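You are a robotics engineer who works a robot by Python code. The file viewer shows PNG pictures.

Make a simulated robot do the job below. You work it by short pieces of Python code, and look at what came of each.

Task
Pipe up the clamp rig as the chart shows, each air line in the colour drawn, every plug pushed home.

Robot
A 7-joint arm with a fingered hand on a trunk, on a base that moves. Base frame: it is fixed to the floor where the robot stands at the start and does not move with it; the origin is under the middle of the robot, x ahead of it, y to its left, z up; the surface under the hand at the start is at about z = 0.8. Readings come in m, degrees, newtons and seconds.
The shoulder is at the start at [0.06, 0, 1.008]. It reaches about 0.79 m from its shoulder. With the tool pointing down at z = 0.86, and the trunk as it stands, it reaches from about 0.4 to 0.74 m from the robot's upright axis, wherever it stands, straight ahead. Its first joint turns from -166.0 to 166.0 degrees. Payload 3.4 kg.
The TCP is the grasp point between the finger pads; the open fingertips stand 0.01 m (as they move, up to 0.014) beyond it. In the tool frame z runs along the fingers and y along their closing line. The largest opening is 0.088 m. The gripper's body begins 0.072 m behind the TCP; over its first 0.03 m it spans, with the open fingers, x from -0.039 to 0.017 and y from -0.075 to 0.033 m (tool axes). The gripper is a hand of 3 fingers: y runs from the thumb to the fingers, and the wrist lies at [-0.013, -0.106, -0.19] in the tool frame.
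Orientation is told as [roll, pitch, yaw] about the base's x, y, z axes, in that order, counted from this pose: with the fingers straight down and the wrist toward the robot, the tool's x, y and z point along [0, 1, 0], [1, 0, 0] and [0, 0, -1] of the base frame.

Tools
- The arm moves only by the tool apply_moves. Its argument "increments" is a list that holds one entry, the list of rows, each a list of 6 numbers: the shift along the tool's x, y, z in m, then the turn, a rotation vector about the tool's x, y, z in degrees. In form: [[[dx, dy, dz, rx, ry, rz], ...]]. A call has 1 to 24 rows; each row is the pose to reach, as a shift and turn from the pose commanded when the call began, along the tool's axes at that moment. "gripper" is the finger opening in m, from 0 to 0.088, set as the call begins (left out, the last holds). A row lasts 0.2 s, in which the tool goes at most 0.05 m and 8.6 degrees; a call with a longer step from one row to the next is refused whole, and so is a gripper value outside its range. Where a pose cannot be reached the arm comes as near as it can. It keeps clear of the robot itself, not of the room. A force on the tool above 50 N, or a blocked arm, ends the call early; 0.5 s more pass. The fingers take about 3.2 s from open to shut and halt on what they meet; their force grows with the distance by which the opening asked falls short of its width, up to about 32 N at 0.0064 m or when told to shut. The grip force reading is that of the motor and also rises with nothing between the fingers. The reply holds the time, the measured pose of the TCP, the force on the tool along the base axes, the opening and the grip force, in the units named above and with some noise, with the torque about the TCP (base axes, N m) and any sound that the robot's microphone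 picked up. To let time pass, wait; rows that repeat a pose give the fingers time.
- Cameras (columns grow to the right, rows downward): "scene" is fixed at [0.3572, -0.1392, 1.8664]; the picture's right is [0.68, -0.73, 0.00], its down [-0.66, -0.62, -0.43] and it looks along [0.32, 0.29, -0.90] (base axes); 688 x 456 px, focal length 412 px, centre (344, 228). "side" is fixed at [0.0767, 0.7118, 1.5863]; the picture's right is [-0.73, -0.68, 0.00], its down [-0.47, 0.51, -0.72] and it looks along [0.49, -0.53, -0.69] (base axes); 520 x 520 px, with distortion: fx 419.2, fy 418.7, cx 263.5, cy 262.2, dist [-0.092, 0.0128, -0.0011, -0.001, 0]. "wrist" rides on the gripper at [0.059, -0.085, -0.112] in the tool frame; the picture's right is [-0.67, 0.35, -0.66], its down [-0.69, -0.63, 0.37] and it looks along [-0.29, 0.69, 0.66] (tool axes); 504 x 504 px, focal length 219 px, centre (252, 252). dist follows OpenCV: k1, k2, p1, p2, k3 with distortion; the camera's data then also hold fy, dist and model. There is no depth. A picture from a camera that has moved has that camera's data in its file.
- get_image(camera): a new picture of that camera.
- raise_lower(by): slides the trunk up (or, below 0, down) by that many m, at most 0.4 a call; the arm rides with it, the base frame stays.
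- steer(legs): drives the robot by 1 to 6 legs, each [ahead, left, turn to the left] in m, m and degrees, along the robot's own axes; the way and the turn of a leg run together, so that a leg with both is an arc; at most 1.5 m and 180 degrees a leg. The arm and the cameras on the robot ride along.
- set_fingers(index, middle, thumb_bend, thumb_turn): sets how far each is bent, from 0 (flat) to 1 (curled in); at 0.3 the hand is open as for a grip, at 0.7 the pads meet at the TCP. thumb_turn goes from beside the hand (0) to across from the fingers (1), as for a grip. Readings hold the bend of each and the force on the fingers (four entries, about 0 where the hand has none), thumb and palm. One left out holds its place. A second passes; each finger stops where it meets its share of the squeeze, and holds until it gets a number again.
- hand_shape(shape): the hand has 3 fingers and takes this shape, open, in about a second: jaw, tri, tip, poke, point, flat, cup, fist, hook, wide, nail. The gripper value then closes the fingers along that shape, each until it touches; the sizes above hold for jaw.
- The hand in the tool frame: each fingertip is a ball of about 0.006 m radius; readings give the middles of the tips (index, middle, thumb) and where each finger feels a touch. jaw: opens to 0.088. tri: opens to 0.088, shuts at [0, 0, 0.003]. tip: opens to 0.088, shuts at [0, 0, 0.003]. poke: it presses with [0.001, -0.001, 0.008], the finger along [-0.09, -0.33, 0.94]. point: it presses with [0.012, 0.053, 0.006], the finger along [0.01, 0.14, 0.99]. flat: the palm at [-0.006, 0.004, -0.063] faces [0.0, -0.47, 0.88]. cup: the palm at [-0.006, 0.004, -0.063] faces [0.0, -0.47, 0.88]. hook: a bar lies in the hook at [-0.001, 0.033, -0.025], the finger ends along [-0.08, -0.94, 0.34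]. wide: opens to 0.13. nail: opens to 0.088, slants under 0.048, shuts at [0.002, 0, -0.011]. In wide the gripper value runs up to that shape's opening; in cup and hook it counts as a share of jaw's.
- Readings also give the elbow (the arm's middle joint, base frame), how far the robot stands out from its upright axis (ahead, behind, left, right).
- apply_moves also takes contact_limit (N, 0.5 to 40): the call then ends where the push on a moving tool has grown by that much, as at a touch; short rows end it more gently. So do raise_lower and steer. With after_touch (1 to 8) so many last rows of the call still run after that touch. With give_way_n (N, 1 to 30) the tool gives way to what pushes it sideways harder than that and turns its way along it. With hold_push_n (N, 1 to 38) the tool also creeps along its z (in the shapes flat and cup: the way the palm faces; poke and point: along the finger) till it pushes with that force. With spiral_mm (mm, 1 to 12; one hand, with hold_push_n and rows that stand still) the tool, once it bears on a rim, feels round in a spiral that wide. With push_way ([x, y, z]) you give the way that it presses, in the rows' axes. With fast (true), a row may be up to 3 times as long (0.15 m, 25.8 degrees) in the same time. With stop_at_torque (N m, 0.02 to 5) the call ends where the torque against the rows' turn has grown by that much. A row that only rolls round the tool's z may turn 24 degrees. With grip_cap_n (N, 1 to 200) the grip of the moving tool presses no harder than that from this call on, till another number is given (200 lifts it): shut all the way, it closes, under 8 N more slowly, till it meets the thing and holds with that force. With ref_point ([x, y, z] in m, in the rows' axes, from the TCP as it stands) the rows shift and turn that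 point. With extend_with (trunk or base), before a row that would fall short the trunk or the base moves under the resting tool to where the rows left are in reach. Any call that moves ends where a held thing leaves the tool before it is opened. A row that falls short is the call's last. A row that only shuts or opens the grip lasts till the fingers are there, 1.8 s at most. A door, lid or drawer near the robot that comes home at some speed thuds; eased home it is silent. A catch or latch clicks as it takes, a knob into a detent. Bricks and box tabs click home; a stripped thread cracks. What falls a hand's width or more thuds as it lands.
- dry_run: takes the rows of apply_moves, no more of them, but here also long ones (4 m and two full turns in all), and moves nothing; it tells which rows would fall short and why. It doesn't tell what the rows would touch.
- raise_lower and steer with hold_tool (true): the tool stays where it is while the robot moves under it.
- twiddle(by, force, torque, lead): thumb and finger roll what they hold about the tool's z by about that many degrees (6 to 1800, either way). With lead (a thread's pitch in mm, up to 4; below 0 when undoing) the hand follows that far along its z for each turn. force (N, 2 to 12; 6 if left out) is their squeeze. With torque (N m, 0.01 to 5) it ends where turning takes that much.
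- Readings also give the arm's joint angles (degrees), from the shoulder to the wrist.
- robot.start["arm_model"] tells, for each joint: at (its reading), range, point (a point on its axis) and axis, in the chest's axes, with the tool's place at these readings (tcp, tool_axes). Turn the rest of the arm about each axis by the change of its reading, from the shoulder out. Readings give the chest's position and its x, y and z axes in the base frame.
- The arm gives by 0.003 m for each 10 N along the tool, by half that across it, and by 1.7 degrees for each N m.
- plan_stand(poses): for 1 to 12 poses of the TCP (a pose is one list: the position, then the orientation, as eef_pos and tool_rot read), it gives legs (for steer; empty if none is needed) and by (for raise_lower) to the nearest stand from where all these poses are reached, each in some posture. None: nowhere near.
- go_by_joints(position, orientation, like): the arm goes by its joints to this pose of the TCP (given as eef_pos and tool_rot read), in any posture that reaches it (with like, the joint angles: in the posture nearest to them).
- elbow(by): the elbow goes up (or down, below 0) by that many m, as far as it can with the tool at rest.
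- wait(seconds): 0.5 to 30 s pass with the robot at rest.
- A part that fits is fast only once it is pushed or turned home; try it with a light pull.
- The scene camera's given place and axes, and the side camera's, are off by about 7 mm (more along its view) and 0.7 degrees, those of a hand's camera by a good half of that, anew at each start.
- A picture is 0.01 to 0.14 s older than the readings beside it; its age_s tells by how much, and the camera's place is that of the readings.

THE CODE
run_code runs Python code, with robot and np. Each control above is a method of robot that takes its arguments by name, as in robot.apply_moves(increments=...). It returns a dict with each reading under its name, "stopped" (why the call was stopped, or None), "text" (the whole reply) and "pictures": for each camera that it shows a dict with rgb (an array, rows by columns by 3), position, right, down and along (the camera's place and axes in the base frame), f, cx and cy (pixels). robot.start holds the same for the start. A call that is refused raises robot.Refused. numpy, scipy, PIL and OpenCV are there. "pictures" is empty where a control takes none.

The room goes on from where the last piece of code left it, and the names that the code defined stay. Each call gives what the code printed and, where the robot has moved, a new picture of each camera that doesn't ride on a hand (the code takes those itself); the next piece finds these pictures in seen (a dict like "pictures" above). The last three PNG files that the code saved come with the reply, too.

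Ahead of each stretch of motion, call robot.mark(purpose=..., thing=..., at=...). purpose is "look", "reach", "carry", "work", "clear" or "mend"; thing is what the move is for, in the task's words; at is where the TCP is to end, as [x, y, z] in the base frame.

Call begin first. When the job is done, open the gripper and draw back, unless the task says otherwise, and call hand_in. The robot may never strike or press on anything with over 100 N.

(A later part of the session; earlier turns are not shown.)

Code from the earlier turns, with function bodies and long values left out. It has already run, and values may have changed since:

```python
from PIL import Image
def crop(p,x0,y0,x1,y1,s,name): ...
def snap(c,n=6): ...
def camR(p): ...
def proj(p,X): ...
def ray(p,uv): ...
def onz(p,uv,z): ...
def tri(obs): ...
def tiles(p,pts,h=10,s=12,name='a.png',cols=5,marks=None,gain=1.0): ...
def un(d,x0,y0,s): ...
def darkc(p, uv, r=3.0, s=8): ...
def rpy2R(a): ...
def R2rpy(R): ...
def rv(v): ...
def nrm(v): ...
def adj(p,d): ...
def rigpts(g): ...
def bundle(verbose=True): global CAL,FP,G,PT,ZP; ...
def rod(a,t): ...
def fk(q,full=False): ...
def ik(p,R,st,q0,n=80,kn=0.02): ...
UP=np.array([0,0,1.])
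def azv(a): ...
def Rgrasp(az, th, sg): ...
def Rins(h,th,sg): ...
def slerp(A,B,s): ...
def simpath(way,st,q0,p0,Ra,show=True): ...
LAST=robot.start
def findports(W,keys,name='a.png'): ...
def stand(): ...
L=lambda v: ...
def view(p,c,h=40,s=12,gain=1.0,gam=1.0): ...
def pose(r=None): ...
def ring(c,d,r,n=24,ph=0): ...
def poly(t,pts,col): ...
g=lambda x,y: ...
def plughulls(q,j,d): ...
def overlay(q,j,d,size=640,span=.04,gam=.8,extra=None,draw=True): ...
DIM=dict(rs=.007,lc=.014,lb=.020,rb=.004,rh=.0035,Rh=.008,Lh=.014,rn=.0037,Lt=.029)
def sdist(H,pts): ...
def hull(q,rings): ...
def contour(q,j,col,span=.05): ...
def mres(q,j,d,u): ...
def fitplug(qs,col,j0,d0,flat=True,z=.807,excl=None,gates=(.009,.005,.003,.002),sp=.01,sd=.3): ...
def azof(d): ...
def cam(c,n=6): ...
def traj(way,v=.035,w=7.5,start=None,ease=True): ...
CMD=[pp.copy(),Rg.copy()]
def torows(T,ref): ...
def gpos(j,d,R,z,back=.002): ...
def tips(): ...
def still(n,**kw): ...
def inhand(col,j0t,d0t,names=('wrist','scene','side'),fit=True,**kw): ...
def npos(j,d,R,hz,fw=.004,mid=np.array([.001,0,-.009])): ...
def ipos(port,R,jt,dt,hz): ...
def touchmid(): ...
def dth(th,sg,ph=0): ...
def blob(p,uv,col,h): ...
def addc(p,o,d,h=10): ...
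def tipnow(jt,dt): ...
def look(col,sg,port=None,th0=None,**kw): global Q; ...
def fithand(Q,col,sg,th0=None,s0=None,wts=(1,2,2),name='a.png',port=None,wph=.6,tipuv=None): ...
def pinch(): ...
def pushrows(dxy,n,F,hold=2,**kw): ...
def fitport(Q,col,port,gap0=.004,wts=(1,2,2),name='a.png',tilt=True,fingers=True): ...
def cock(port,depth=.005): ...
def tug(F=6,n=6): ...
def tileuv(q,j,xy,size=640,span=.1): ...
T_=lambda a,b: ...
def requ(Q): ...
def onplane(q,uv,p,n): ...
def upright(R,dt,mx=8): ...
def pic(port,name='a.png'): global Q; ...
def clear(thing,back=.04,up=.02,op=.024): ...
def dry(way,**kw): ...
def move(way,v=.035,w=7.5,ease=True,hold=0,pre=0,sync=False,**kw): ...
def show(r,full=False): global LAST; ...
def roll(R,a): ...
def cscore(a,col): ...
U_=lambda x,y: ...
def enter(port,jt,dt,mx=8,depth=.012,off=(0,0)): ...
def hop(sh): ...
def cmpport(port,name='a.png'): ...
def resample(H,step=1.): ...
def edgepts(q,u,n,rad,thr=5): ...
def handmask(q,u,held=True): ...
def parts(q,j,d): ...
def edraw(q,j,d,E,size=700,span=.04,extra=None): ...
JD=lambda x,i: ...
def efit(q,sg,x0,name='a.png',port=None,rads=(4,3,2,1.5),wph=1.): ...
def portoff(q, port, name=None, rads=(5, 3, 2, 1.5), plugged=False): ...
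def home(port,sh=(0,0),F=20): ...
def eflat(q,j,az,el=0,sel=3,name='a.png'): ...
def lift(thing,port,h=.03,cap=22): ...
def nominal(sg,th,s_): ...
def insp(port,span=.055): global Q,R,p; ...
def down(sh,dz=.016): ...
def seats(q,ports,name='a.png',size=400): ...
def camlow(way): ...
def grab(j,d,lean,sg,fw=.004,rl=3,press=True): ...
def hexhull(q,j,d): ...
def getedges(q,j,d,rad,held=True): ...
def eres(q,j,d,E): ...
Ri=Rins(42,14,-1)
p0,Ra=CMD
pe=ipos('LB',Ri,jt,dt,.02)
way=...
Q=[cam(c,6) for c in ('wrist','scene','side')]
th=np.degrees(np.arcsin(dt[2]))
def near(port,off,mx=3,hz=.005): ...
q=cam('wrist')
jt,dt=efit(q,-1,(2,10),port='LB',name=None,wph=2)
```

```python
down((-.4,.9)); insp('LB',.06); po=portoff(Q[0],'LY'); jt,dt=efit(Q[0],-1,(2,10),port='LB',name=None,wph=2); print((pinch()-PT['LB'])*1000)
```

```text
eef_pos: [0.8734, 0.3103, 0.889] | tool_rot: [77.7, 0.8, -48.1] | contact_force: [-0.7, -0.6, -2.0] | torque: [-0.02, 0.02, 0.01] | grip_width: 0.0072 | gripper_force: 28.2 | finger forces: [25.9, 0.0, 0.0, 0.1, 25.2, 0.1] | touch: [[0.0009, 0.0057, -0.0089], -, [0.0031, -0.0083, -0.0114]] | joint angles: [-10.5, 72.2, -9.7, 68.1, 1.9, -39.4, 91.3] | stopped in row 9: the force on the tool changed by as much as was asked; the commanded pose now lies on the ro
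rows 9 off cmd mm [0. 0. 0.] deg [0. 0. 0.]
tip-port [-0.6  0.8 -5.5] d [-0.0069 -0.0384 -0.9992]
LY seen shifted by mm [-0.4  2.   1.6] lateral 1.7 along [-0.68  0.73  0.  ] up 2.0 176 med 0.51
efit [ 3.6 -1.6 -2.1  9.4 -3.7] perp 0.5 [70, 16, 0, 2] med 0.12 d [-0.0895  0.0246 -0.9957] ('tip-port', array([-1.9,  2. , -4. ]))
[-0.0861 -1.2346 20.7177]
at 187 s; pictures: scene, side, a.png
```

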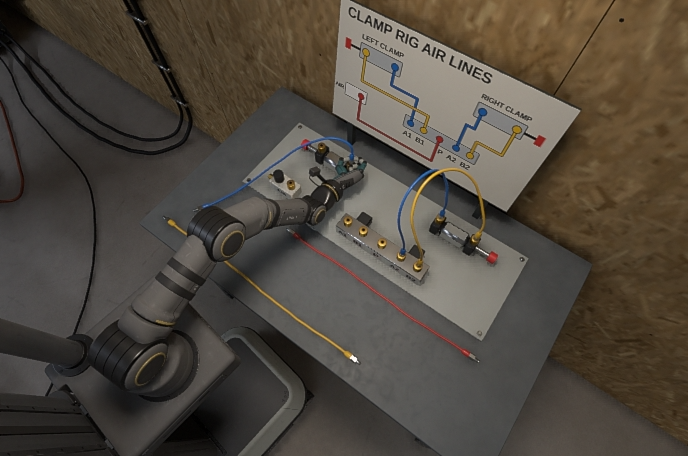

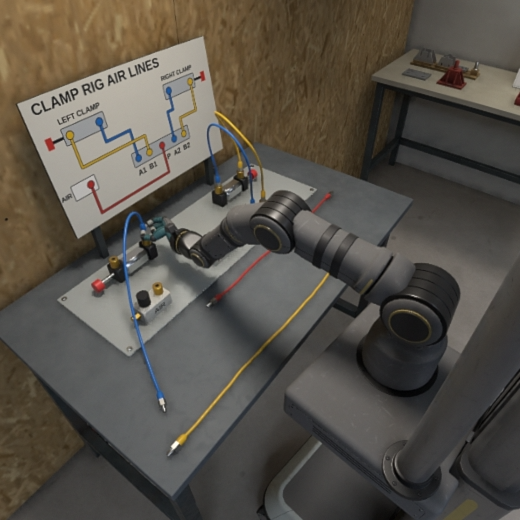

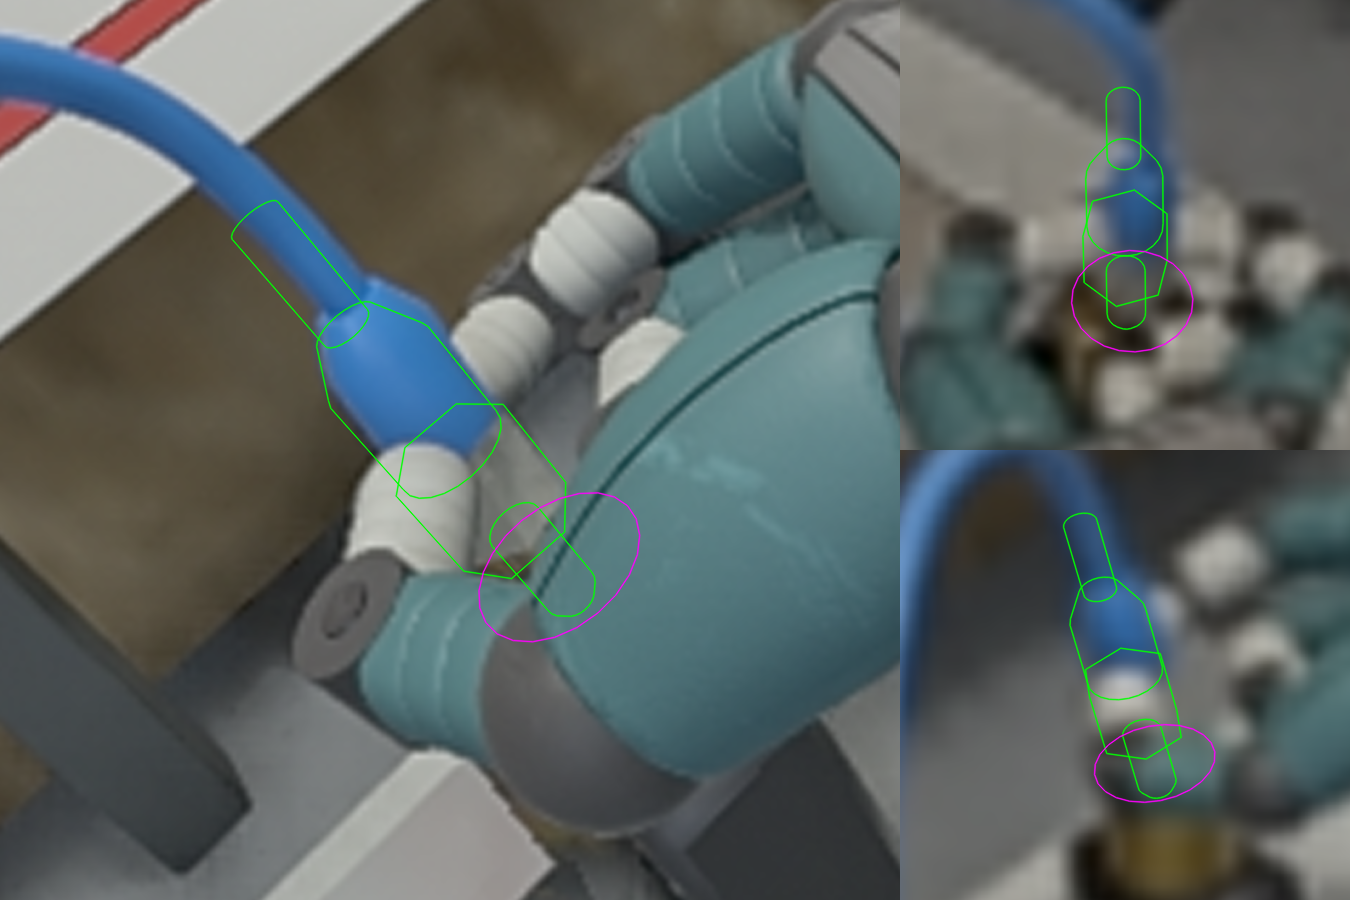

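```python
def finish(port,sh,thing,back=.04,up=.02):
    r=pushrows(np.array(sh)*1e-3,3,22,hold=8,grip_cap_n=200); ok='snap' in r['text']; print('pinch-port',((pinch()-PT[port])*1000).round(1),LAST['fingertips']); cock(port)
    if ok:
        r=tug(5,6); ok=r['contact_force'][2]<-2.5
        if ok: clear(thing,back,up)
    return ok
ok=finish('LB',(-2.2,2.2),'blue plug in the left clamp')
if not ok: insp('LB')
else:
    Q=[cam(c,6) for c in ('wrist','scene','side')]
    jf=onz(Q[2],(162.5,402),.808); df=nrm(onz(Q[2],(165,412),.808)-jf); print(jf,azof(df))
    Image.fromarray(np.hstack([overlay(q,jf,df,640,span=.1) for q in Q[1:]])).save('b.png')
```

```text
eef_pos: [0.8738, 0.3109, 0.8786] | tool_rot: [78.5, 0.1, -48.0] | contact_force: [3.6, -3.0, 20.3] | mean force: [4.02, -2.67, 16.26] | torque: [-0.23, -0.01, 0.05] | grip_width: 0.0073 | gripper_force: 31.6 | finger forces: [32.9, 0.0, 0.0, 0.0, 28.5, 0.0] | touch: [[0.0021, 0.0057, -0.0096], -, [0.0049, -0.0072, -0.0117]] | joint angles: [-10.3, 75.4, -9.4, 65.3, 2.8, -40.9, 90.5] | heard: snap
pinch-port [ 1.  -1.3 12.1] [[0.0029, 0.0093, -0.0099], [-0.0065, -0.0015, -0.0487], [0.0053, -0.0095, -0.0129]]
socket moment [-0.098 -0.129  0.004] move top toward [-0.129  0.098  0.   ]
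eef_pos: [0.8724, 0.3129, 0.8811] | tool_rot: [78.0, 0.8, -48.1] | contact_force: [-0.8, 0.6, -8.7] | mean force: [2.09, -1.09, 0.27] | torque: [0.09, -0.06, 0.05] | grip_width: 0.0054 | gripper_force: 31.9 | finger forces: [27.4, 0.0, 0.1, 0.1, 27.6, 0.0] | touch: [[0.0016, 0.0073, -0.0095], -, [0.0017, -0.0068, -0.0114]] | joint angles: [-10.3, 73.0, -8.9, 67.9, 2.3, -40.2, 90.6]
pinch rose mm -0.13903832920503234
eef_pos: [0.8416, 0.2856, 0.9031] | tool_rot: [77.8, 0.7, -48.1] | contact_force: [0.3, 0.0, -0.2] | torque: [0.01, 0.03, 0.02] | grip_width: 0.024 | gripper_force: 0.1 | finger forces: [0.0, 0.0, 0.1, 0.0, 0.0, 0.0] | joint angles: [-8.3, 64.0, -9.3, 82.2, -2.5, -45.8, 93.1]
rows 6 off cmd mm [-1.1 -0.5  2. ] deg [-0.2  0.1  0. ]
[0.4926 0.5482 0.808 ] 154.31057769151798
at 194 s; pictures: scene, side, b.png
```

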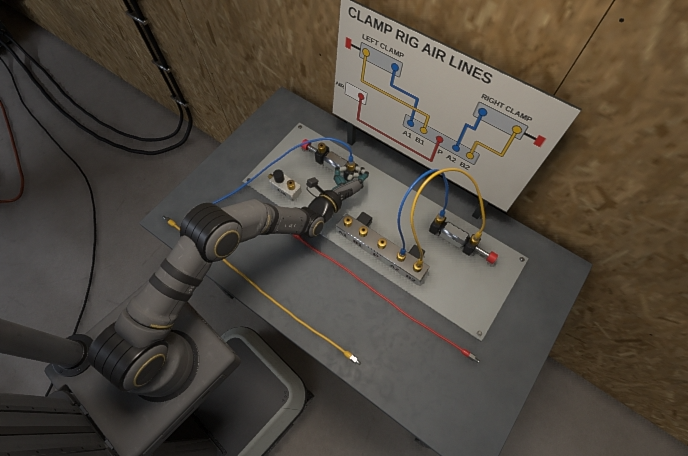

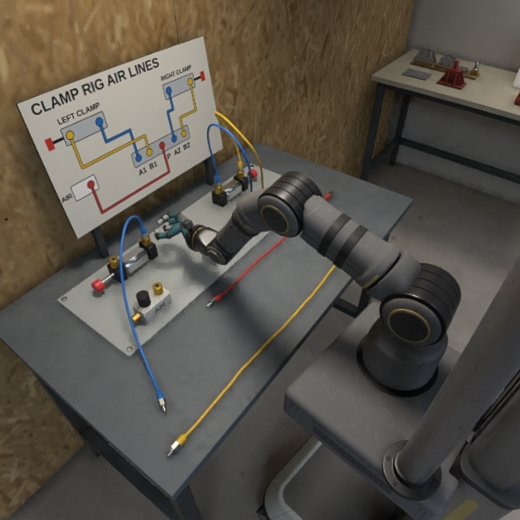

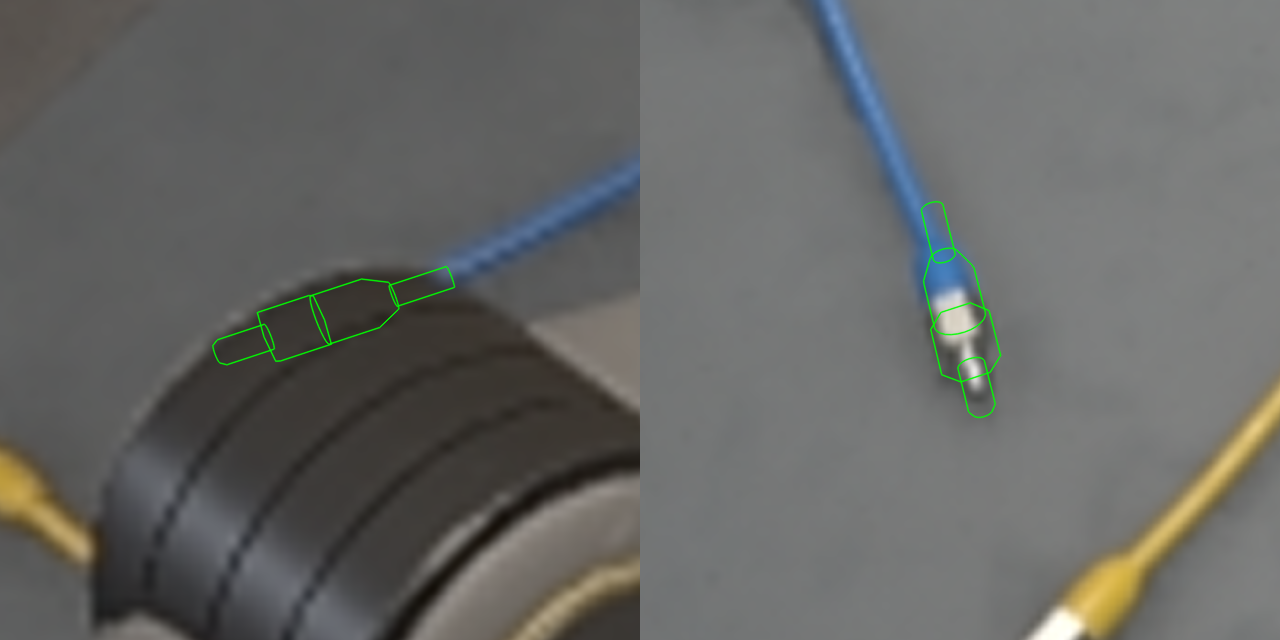

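```python
jf,df=fitplug([Q[2]],'B',np.array([.496,.546,.8075]),azv(160),z=.8075)
Rg=roll(Rgrasp(azof(df),8,1),3); ft=np.array(LAST['fingertips']); MID=(ft[0]+ft[2])/2; print(ft); p0,Ra=CMD; ph=npos(jf,df,Rg,.023,fw=.004,mid=MID)
robot.mark(purpose='reach',thing='free plug of the second blue air line',at=L(npos(jf,df,Rg,.008,mid=MID)))
way=[((.77,.30,.955),slerp(Ra,Rg,.25)),((.63,.41,.94),slerp(Ra,Rg,.65)),(ph+[.03,-.025,.04],slerp(Ra,Rg,.96)),(ph,Rg)]
move(way,sync=True)
q=cam('wrist'); j,d=eflat(q,jf,azof(df),-1,sel=1.5)
```

```text
fit [0.4983 0.5461 0.8075] az 160.9 el 0.0 n [42] rms 0.25
[[ 0.0018  0.0172 -0.0099]
 [-0.0077 -0.0029 -0.0383]
 [ 0.001  -0.0177 -0.0112]]
eef_pos: [0.496, 0.5491, 0.815] | tool_rot: [8.0, -3.2, 70.9] | contact_force: [-0.6, 0.3, -1.2] | torque: [0.0, 0.01, 0.0] | grip_width: 0.0239 | gripper_force: 0.1 | finger forces: [0.0, 0.1, 0.0, 0.0, 0.1, 0.0] | joint angles: [-47.4, 43.6, -16.8, 110.8, -79.2, -38.4, 58.4]
rows 21 off cmd mm [1.3 0.9 2.6] deg [ 0.2 -0.1 -0. ]
eflat [496.4 546.5 148.9  -1.5] [25, 0, 18, 7] med 0.20
at 199 s; pictures: scene, side, a.png
```

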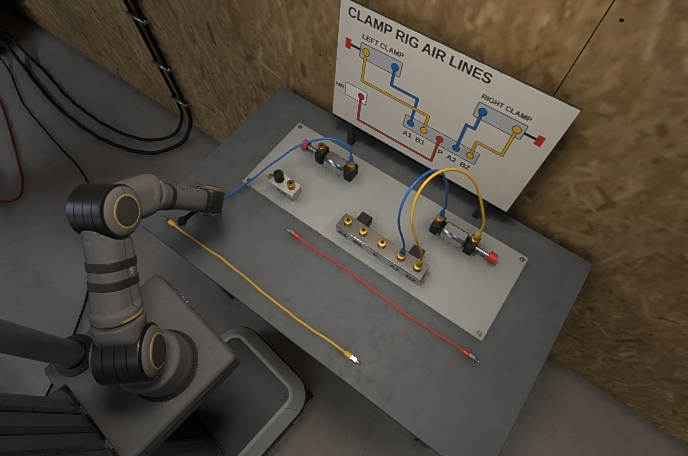

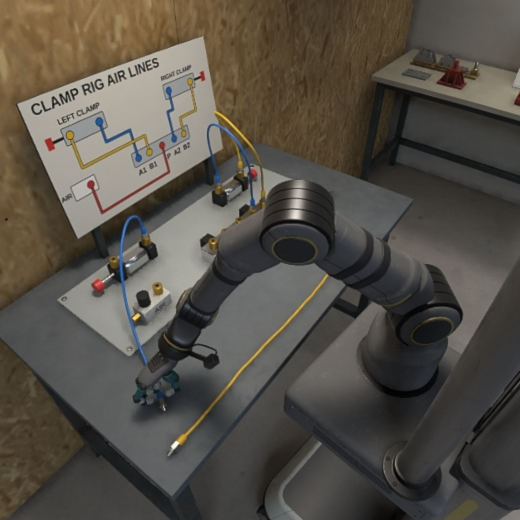

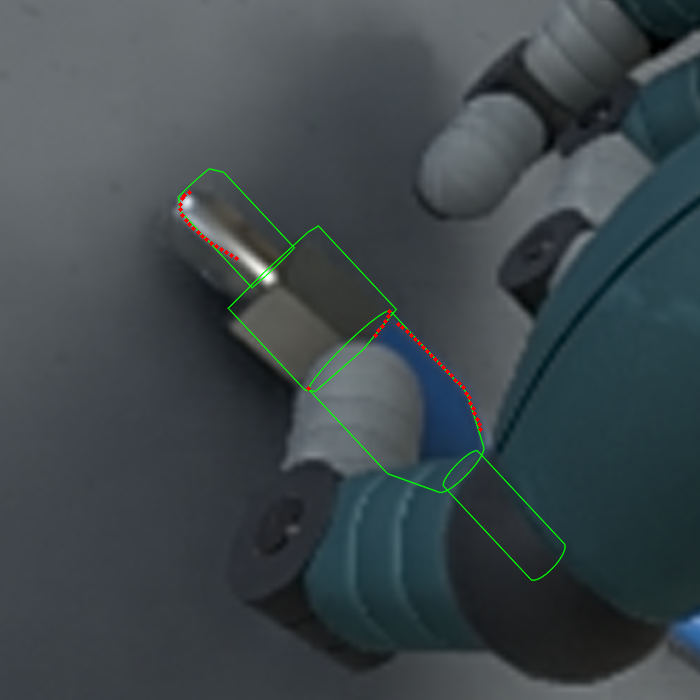

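```python
j=np.array([.4967,.546,.8075]); d=azv(158)
g=grab(j,d,8,1,fw=.003,press=False); print(g)
if g: lift('blue air line plug to port A1','A1',cap=26)
jt,dt=nominal(1,8,3); q=cam('wrist'); p,R=pose(); Image.fromarray(overlay(q,p+R@jt,R@dt,700,span=.045)).save('a.png')
```

```text
eef_pos: [0.4938, 0.5495, 0.7962] | tool_rot: [7.9, -3.0, 67.8] | contact_force: [1.0, 0.1, 0.5] | torque: [0.02, -0.02, 0.0] | grip_width: 0.0236 | gripper_force: 0.1 | finger forces: [0.1, 0.1, 0.0, 0.0, 0.6, 0.0] | touch: [-, -, [-0.0027, -0.0207, -0.0045]] | joint angles: [-47.4, 45.8, -15.5, 111.3, -72.2, -36.6, 54.2] | stopped in row 8: the force on the tool changed by as much as was asked; the commanded pose now lies on the ro
rows 8 off cmd mm [0. 0. 0.] deg [0. 0. 0.]
[[0.4997 0.5651 0.8071]
 [0.4874 0.5324 0.8065]]
eef_pos: [0.495, 0.5495, 0.7982] | tool_rot: [7.9, -3.0, 67.8] | contact_force: [-0.4, -0.1, 0.0] | mean force: [-0.12, 0.13, 0.34] | torque: [0.0, 0.0, 0.01] | grip_width: 0.0119 | gripper_force: 4.9 | finger forces: [3.4, 0.0, 0.0, 0.0, 3.2, 0.0] | touch: [[0.002, 0.0057, -0.01], -, [0.0025, -0.0105, -0.0099]] | joint angles: [-47.4, 45.7, -15.5, 111.5, -72.2, -36.7, 54.1]
rows 5 off cmd mm [1.2 0.  0.8] deg [-0.  0. -0.]
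[[0.003, 0.0099, -0.0107], [-0.0072, -0.0028, -0.0449], [0.0016, -0.0141, -0.0119]] [[0.4971 0.5587 0.8097]
 [0.4895 0.5359 0.8095]]
False
at 203 s; pictures: scene, side, a.png
```

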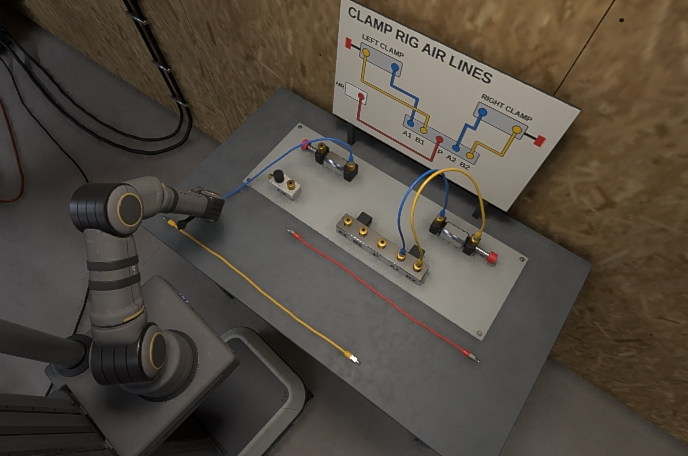

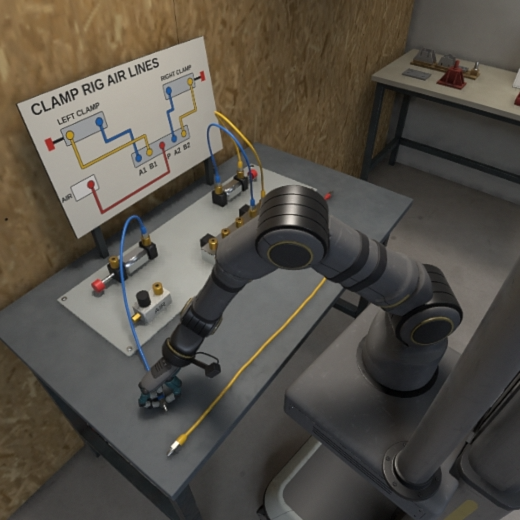

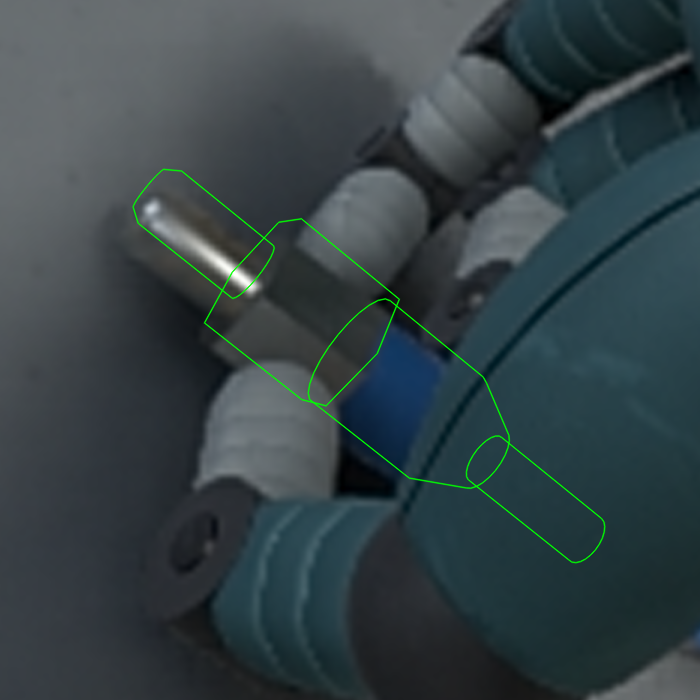

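```python
def seatgrip(z=.8073):
    dz=pinch()[2]-z; c,Rc=CMD
    r=move([(c-UP*(dz+.001),Rc)],v=.001,ease=False,hold=1,gripper=0.0,grip_cap_n=2); print(r['fingertips'],tips()[[0,2]])
seatgrip()
jt,dt=nominal(1,8,3); q=cam('wrist'); p,R=pose(); Image.fromarray(overlay(q,p+R@jt,R@dt,600,span=.045)).save('a.png')
```

```text
eef_pos: [0.4929, 0.5492, 0.7962] | tool_rot: [7.9, -3.0, 67.8] | contact_force: [-0.4, 0.8, 2.6] | torque: [-0.07, 0.06, 0.02] | grip_width: 0.0119 | gripper_force: 2.6 | finger forces: [3.3, 0.1, 0.1, 0.0, 4.4, 0.1] | touch: [[0.0011, 0.0071, -0.0114], -, [0.0002, -0.0114, -0.0101]] | joint angles: [-47.3, 46.0, -15.4, 111.4, -71.9, -36.7, 53.8]
rows 5 off cmd mm [-2.1 -0.3  1.3] deg [-0.  0. -0.]
[[0.0021, 0.0108, -0.0099], [-0.0065, -0.0029, -0.0438], [0.0016, -0.0141, -0.0119]] [[0.4961 0.559  0.8068]
 [0.4874 0.5356 0.8075]]
at 204 s; pictures: scene, side, a.png
```

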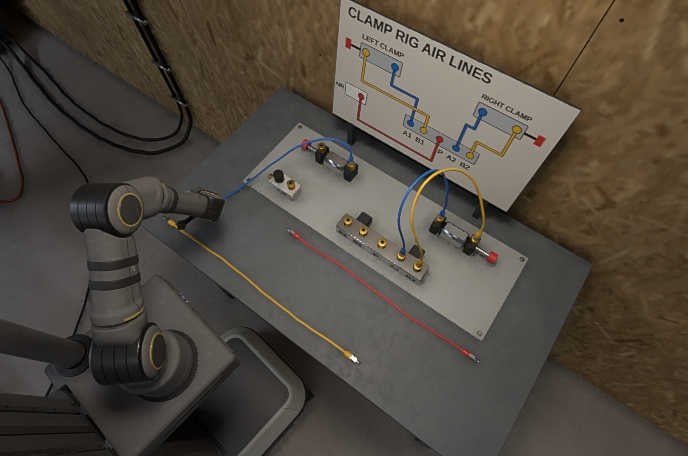

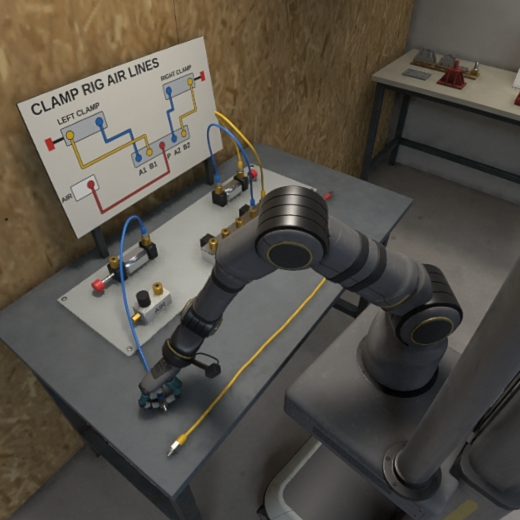

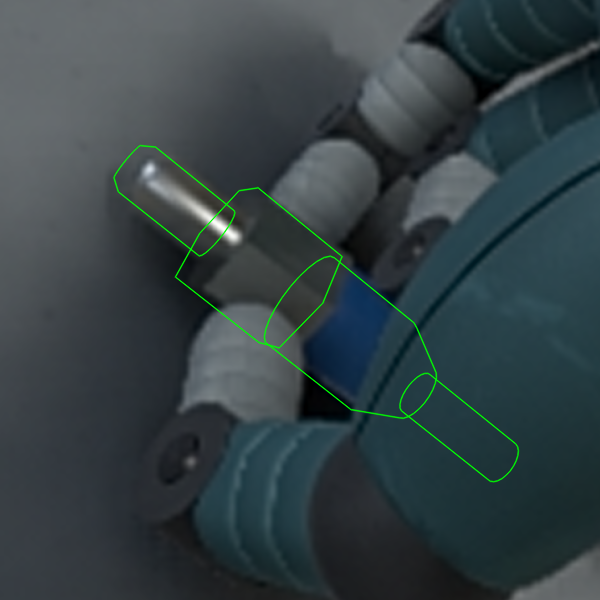

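```python
CMD[:]=pose(); lift('blue air line plug to port A1','A1',cap=26)
def heldok():
    t=LAST.get('touch'); ft=LAST['fingertips']
    return bool(t) and t[0] is not None and t[2] is not None and LAST['grip_width']>.005 and abs(t[0][2]+t[2][2]-ft[0][2]-ft[2][2])/2<.0022
if heldok():
    jt,dt=nominal(1,8,5); Ri=Rins(5,9,1); p0,Ra=CMD; pe=ipos('A1',Ri,jt,dt,.018)
    way=[(p0+[.03,-.04,.085],slerp(Ra,Ri,.15)),((.615,.31,.97),slerp(Ra,Ri,.62)),(pe+[-.02,.012,.022],slerp(Ra,Ri,.96)),(pe,Ri)]
    move(way,v=.03,w=6.5); print(LAST['fingertips'])
    q=cam('wrist'); jt,dt=efit(q,1,(5,8),port='A1',name=None,wph=2); insp('A1'); po=portoff(Q[0],'A1')
```

```text
eef_pos: [0.493, 0.5506, 0.8238] | tool_rot: [7.9, -3.0, 67.8] | contact_force: [0.9, 0.0, -0.5] | torque: [0.0, -0.01, -0.01] | grip_width: 0.008 | gripper_force: 26.0 | finger forces: [21.6, 0.0, 0.0, 0.0, 21.5, 0.0] | touch: [[0.0021, 0.0058, -0.011], -, [0.0023, -0.0086, -0.0107]] | joint angles: [-47.7, 40.6, -15.9, 113.2, -77.6, -35.5, 59.4]
rows 7 off cmd mm [ 0.1  1.4 -2.4] deg [-0.  0. -0.]
[[0.0028, 0.0096, -0.0107], [-0.0059, -0.0015, -0.0493], [0.002, -0.0119, -0.0123]]
eef_pos: [0.741, 0.1936, 0.907] | tool_rot: [-80.8, -0.1, 95.2] | contact_force: [0.2, -0.9, -0.9] | torque: [0.01, -0.01, -0.02] | grip_width: 0.0074 | gripper_force: 26.3 | finger forces: [22.2, 0.0, 0.0, 0.0, 22.2, 0.0] | touch: [[0.0015, 0.0053, -0.011], -, [0.0018, -0.0081, -0.0116]] | joint angles: [-3.3, 61.6, -30.9, 95.1, -51.7, -88.1, -47.2]
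rows 20 off cmd mm [ 1.7  0.3 -3.5] deg [0.1 0.2 0.2]
[[0.0028, 0.0096, -0.0107], [-0.0071, -0.0021, -0.0501], [0.0031, -0.0119, -0.0117]]
efit [ 4.9 -0.5  0.7  8.8 -1.6] perp -2.0 [14, 0, 46, 17] med 0.39 d [-0.0047 -0.0272 -0.9996] ('tip-port', array([ 2.9, -0.7, 13.9]))
tip-port [ 2.9 -0.7 13.9] d [-0.0047 -0.0272 -0.9996]
A1 seen shifted by mm [ 0.8 -0.9 -1.4] lateral -1.2 along [-0.68  0.73  0.  ] up -1.4 149 med 0.15
at 210 s; pictures: scene, side, a.png
```

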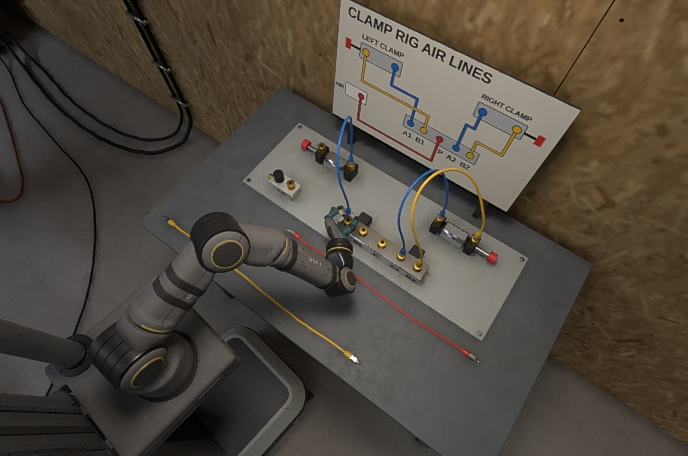

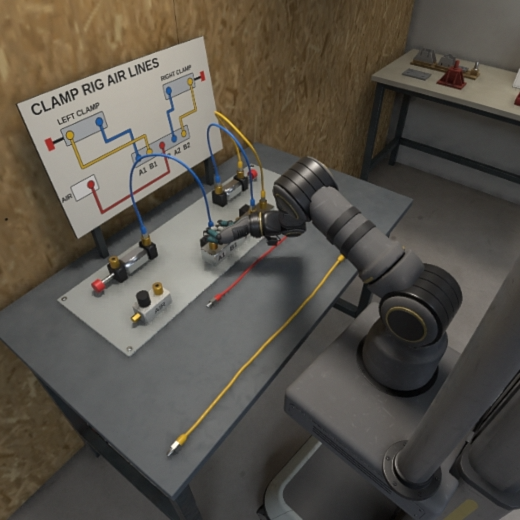

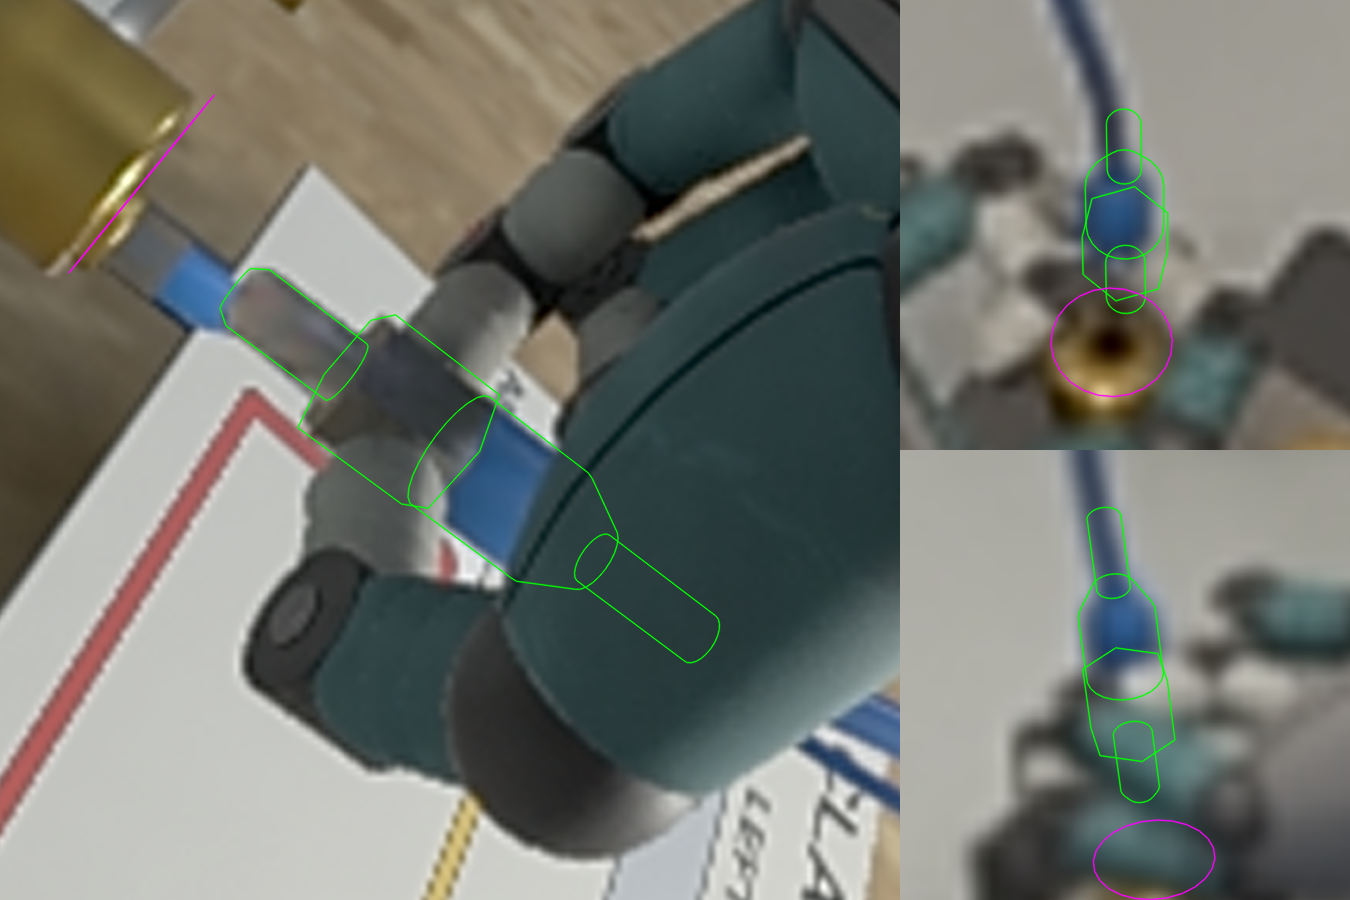

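```python
print(pose(), jt, dt)
```

```text
(array([0.741 , 0.1936, 0.907 ]), array([[-0.1594, -0.0906,  0.983 ],
       [-0.0128,  0.9959,  0.0897],
       [-0.9871,  0.0017, -0.1599]])) [-0.002  -0.0015 -0.0113] [ 0.9879 -0.0284  0.1527]
at 210 s; pictures: none, as the robot has not moved
```

```python
robot.mark(purpose='work',thing='blue plug into port A1',at=L(ipos('A1',pose()[1],jt,dt,-.014)))
def near(port,off,mx=3,hz=.005):
    p,R=pose(); e=p-CMD[0]; Rn=upright(R,dt,mx); Rc=Rn@R.T@CMD[1]; t=ipos(port,Rn,jt,dt,hz)+np.array(off)*1e-3-e*.6
    hi=(tipnow(jt,dt)-PT[port])[2]>hz+.012
    move(([(t+UP*.008,Rc)] if hi else [])+[(t,Rc)],v=.003,w=2,contact_limit=5); print(LAST['fingertips'])
near('A1',(0.8,-0.9,-1),mx=1)
q=cam('wrist',8); jt,dt=efit(q,1,(5,8),port='A1',wph=2,name='b.png'); off=portoff(q,'A1',name='c.png'); insp('A1')
```

```text
eef_pos: [0.7391, 0.1932, 0.8969] | tool_rot: [-81.0, -0.6, 95.1] | contact_force: [0.0, -0.1, 0.1] | torque: [-0.02, -0.01, -0.02] | grip_width: 0.0073 | gripper_force: 25.6 | finger forces: [22.2, 0.0, 0.0, 0.0, 22.4, 0.1] | touch: [[0.0026, 0.0054, -0.0107], -, [0.0026, -0.0089, -0.0114]] | joint angles: [-2.5, 63.4, -30.0, 94.1, -51.1, -88.8, -47.7]
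rows 6 off cmd mm [ 1.2  0.4 -2.4] deg [-0.4  0.2  0.1]
[[0.0028, 0.0096, -0.0107], [-0.0071, -0.0021, -0.0501], [0.0031, -0.0119, -0.0117]]
efit [ 5.3 -0.5  1.2 10.4 -0.1] perp -0.4 [15, 0, 47, 16] med 0.39 d [ 0.0237  0.0116 -0.9997] ('tip-port', array([ 2.2, -0.2,  4.2]))
A1 seen shifted by mm [ 0.5 -0.5 -0.7] lateral -0.7 along [-0.68  0.73  0.  ] up -0.7 145 med 0.15
tip-port [ 2.2 -0.2  4.2] d [ 0.0237  0.0116 -0.9997]
at 212 s; pictures: scene, side, b.png, c.png, a.png
```

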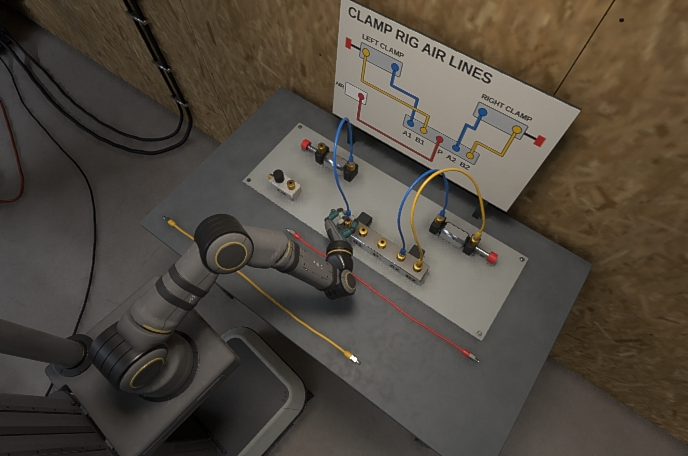

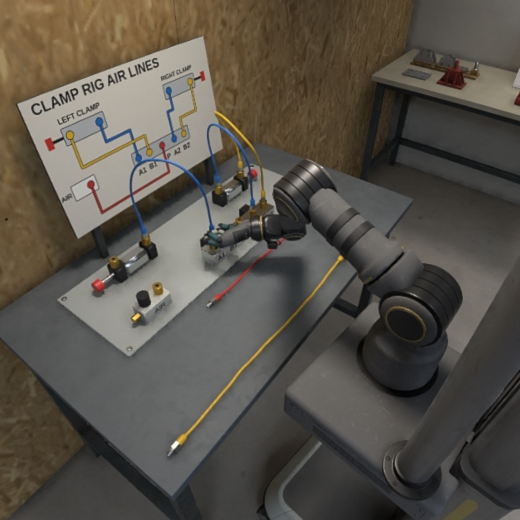

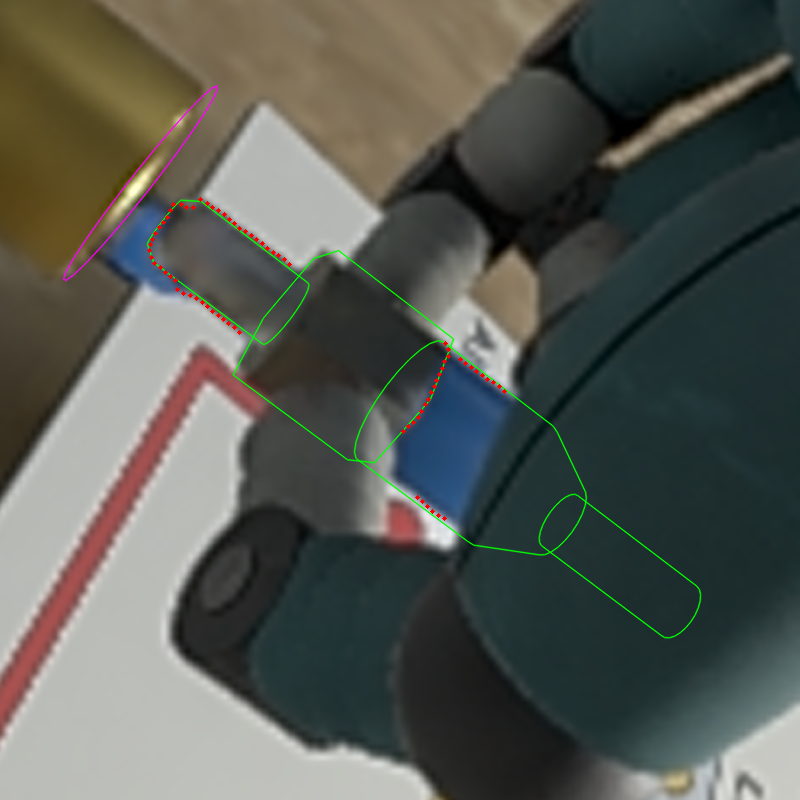

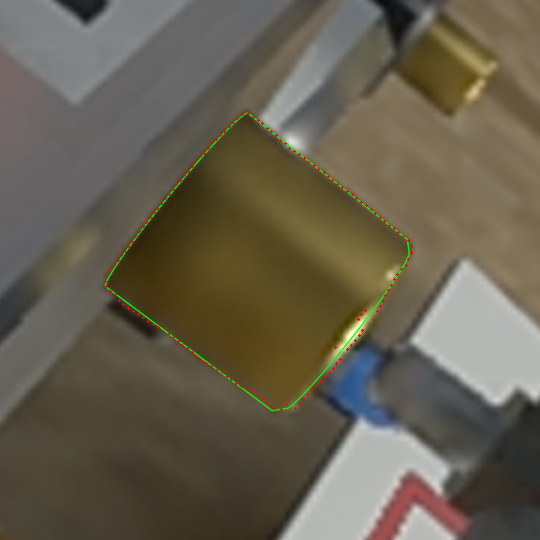

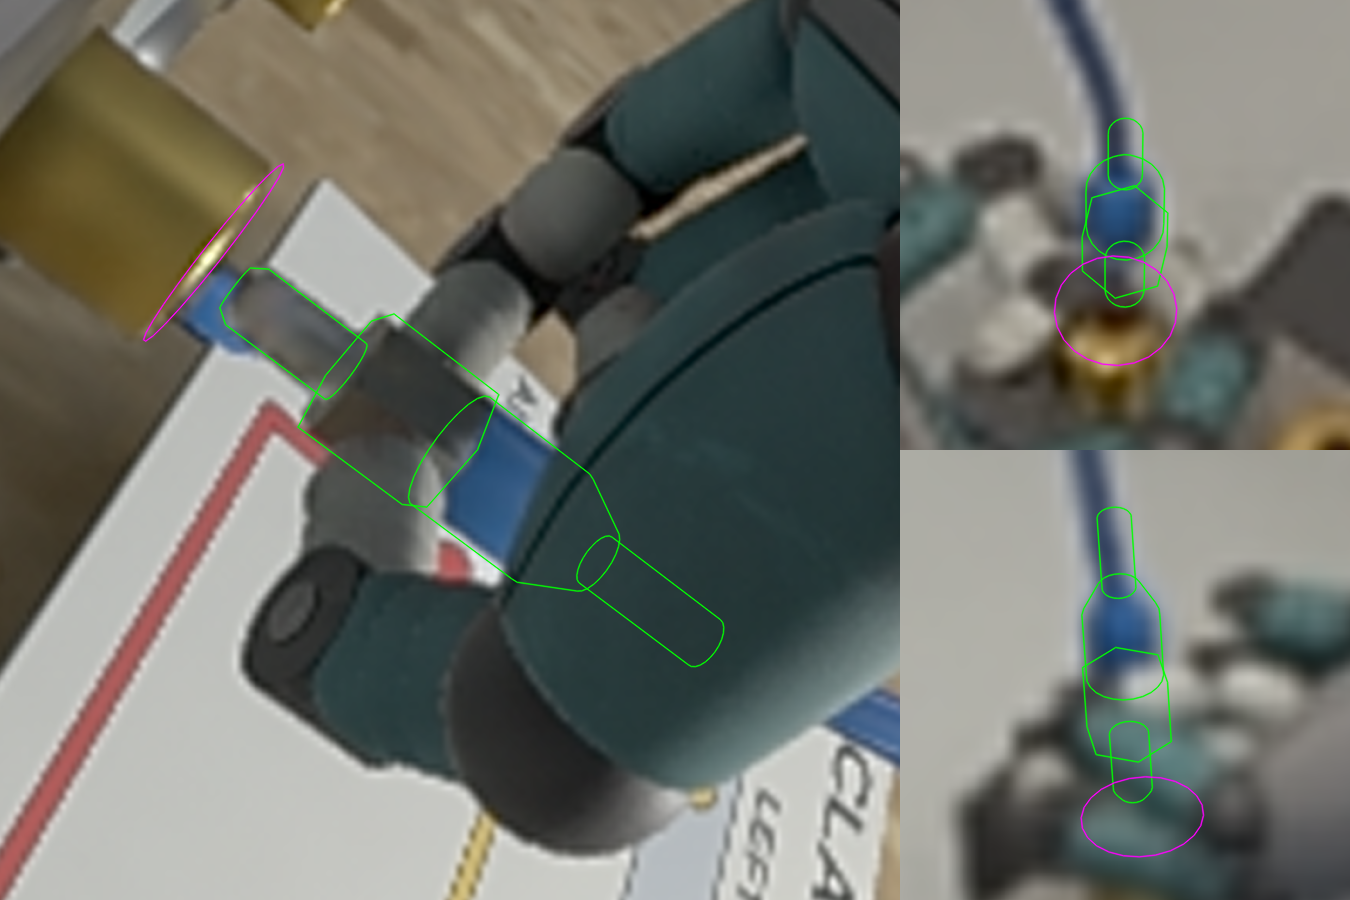

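```python
down((-1.6,-0.2))
print('tip-port',((tipnow(jt,dt)-PT['A1'])*1000).round(1),LAST['fingertips'])
q=cam('wrist',6); Image.fromarray(overlay(q,pose()[0]+pose()[1]@jt,pose()[1]@dt,800,span=.05,gam=.7)).save('a.png')
```

```text
eef_pos: [0.7381, 0.1923, 0.887] | tool_rot: [-81.2, -1.1, 95.1] | contact_force: [0.5, 0.5, -2.5] | torque: [-0.01, -0.04, 0.02] | grip_width: 0.0072 | gripper_force: 26.2 | finger forces: [21.9, 0.1, 0.0, 0.0, 21.7, 0.0] | touch: [[0.0016, 0.0062, -0.0111], -, [0.0038, -0.009, -0.0114]] | joint angles: [-1.8, 65.2, -29.2, 93.2, -50.5, -89.4, -48.8] | stopped in row 9: the force on the tool changed by as much as was asked; the commanded pose now lies on the ro
rows 10 off cmd mm [0. 0. 0.] deg [0. 0. 0.]
tip-port [ 1.3 -0.8 -5.8] [[0.0028, 0.0096, -0.0107], [-0.0071, -0.0021, -0.0501], [0.0031, -0.0119, -0.0117]]
at 215 s; pictures: scene, side, a.png
```

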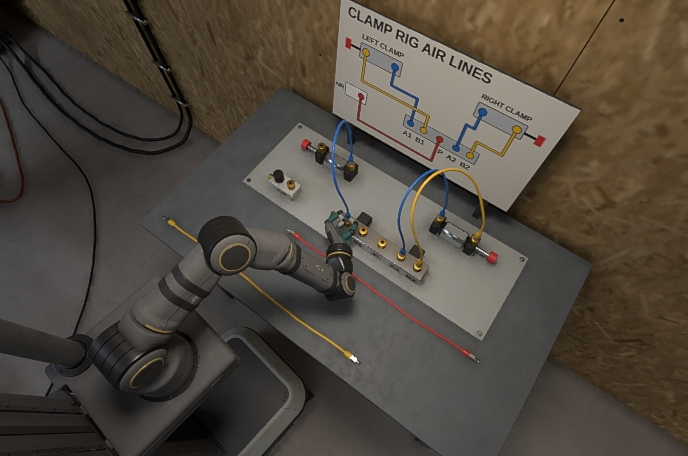

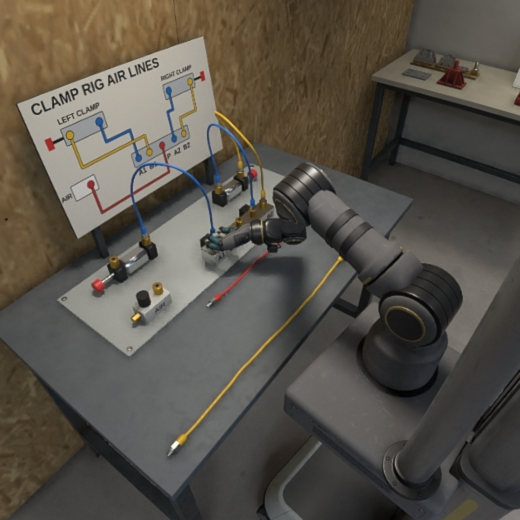

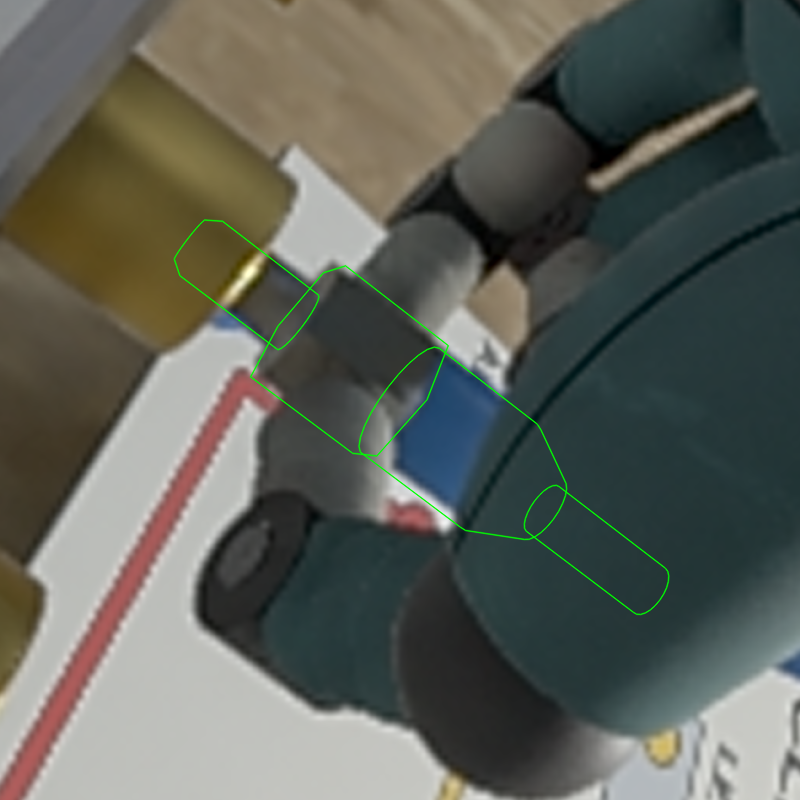

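```python
ok=finish('A1',(0,0),'blue plug in port A1'); print(ok)
q=cam('wrist',6); seats(q,['A1','LB'])
```

```text
eef_pos: [0.7395, 0.1923, 0.8764] | tool_rot: [-81.7, -1.2, 95.1] | contact_force: [3.4, 2.2, 19.7] | mean force: [2.31, 1.52, 14.49] | torque: [0.08, 0.24, 0.0] | grip_width: 0.0045 | gripper_force: 32.2 | finger forces: [28.1, 0.0, 0.1, 0.1, 27.5, 0.0] | touch: [[0.0023, 0.0064, -0.01], -, [-0.0023, -0.0058, -0.0117]] | joint angles: [-1.0, 67.5, -28.4, 91.2, -49.7, -89.7, -49.5]
pinch-port [ 1.5 -0.6  9.9] [[0.0013, 0.0083, -0.0092], [-0.0071, -0.0021, -0.0501], [-0.0023, -0.01, -0.0128]]
socket moment [0.077 0.069 0.019] move top toward [ 0.069 -0.077  0.   ]
False
at 217 s; pictures: scene, side, a.png
```

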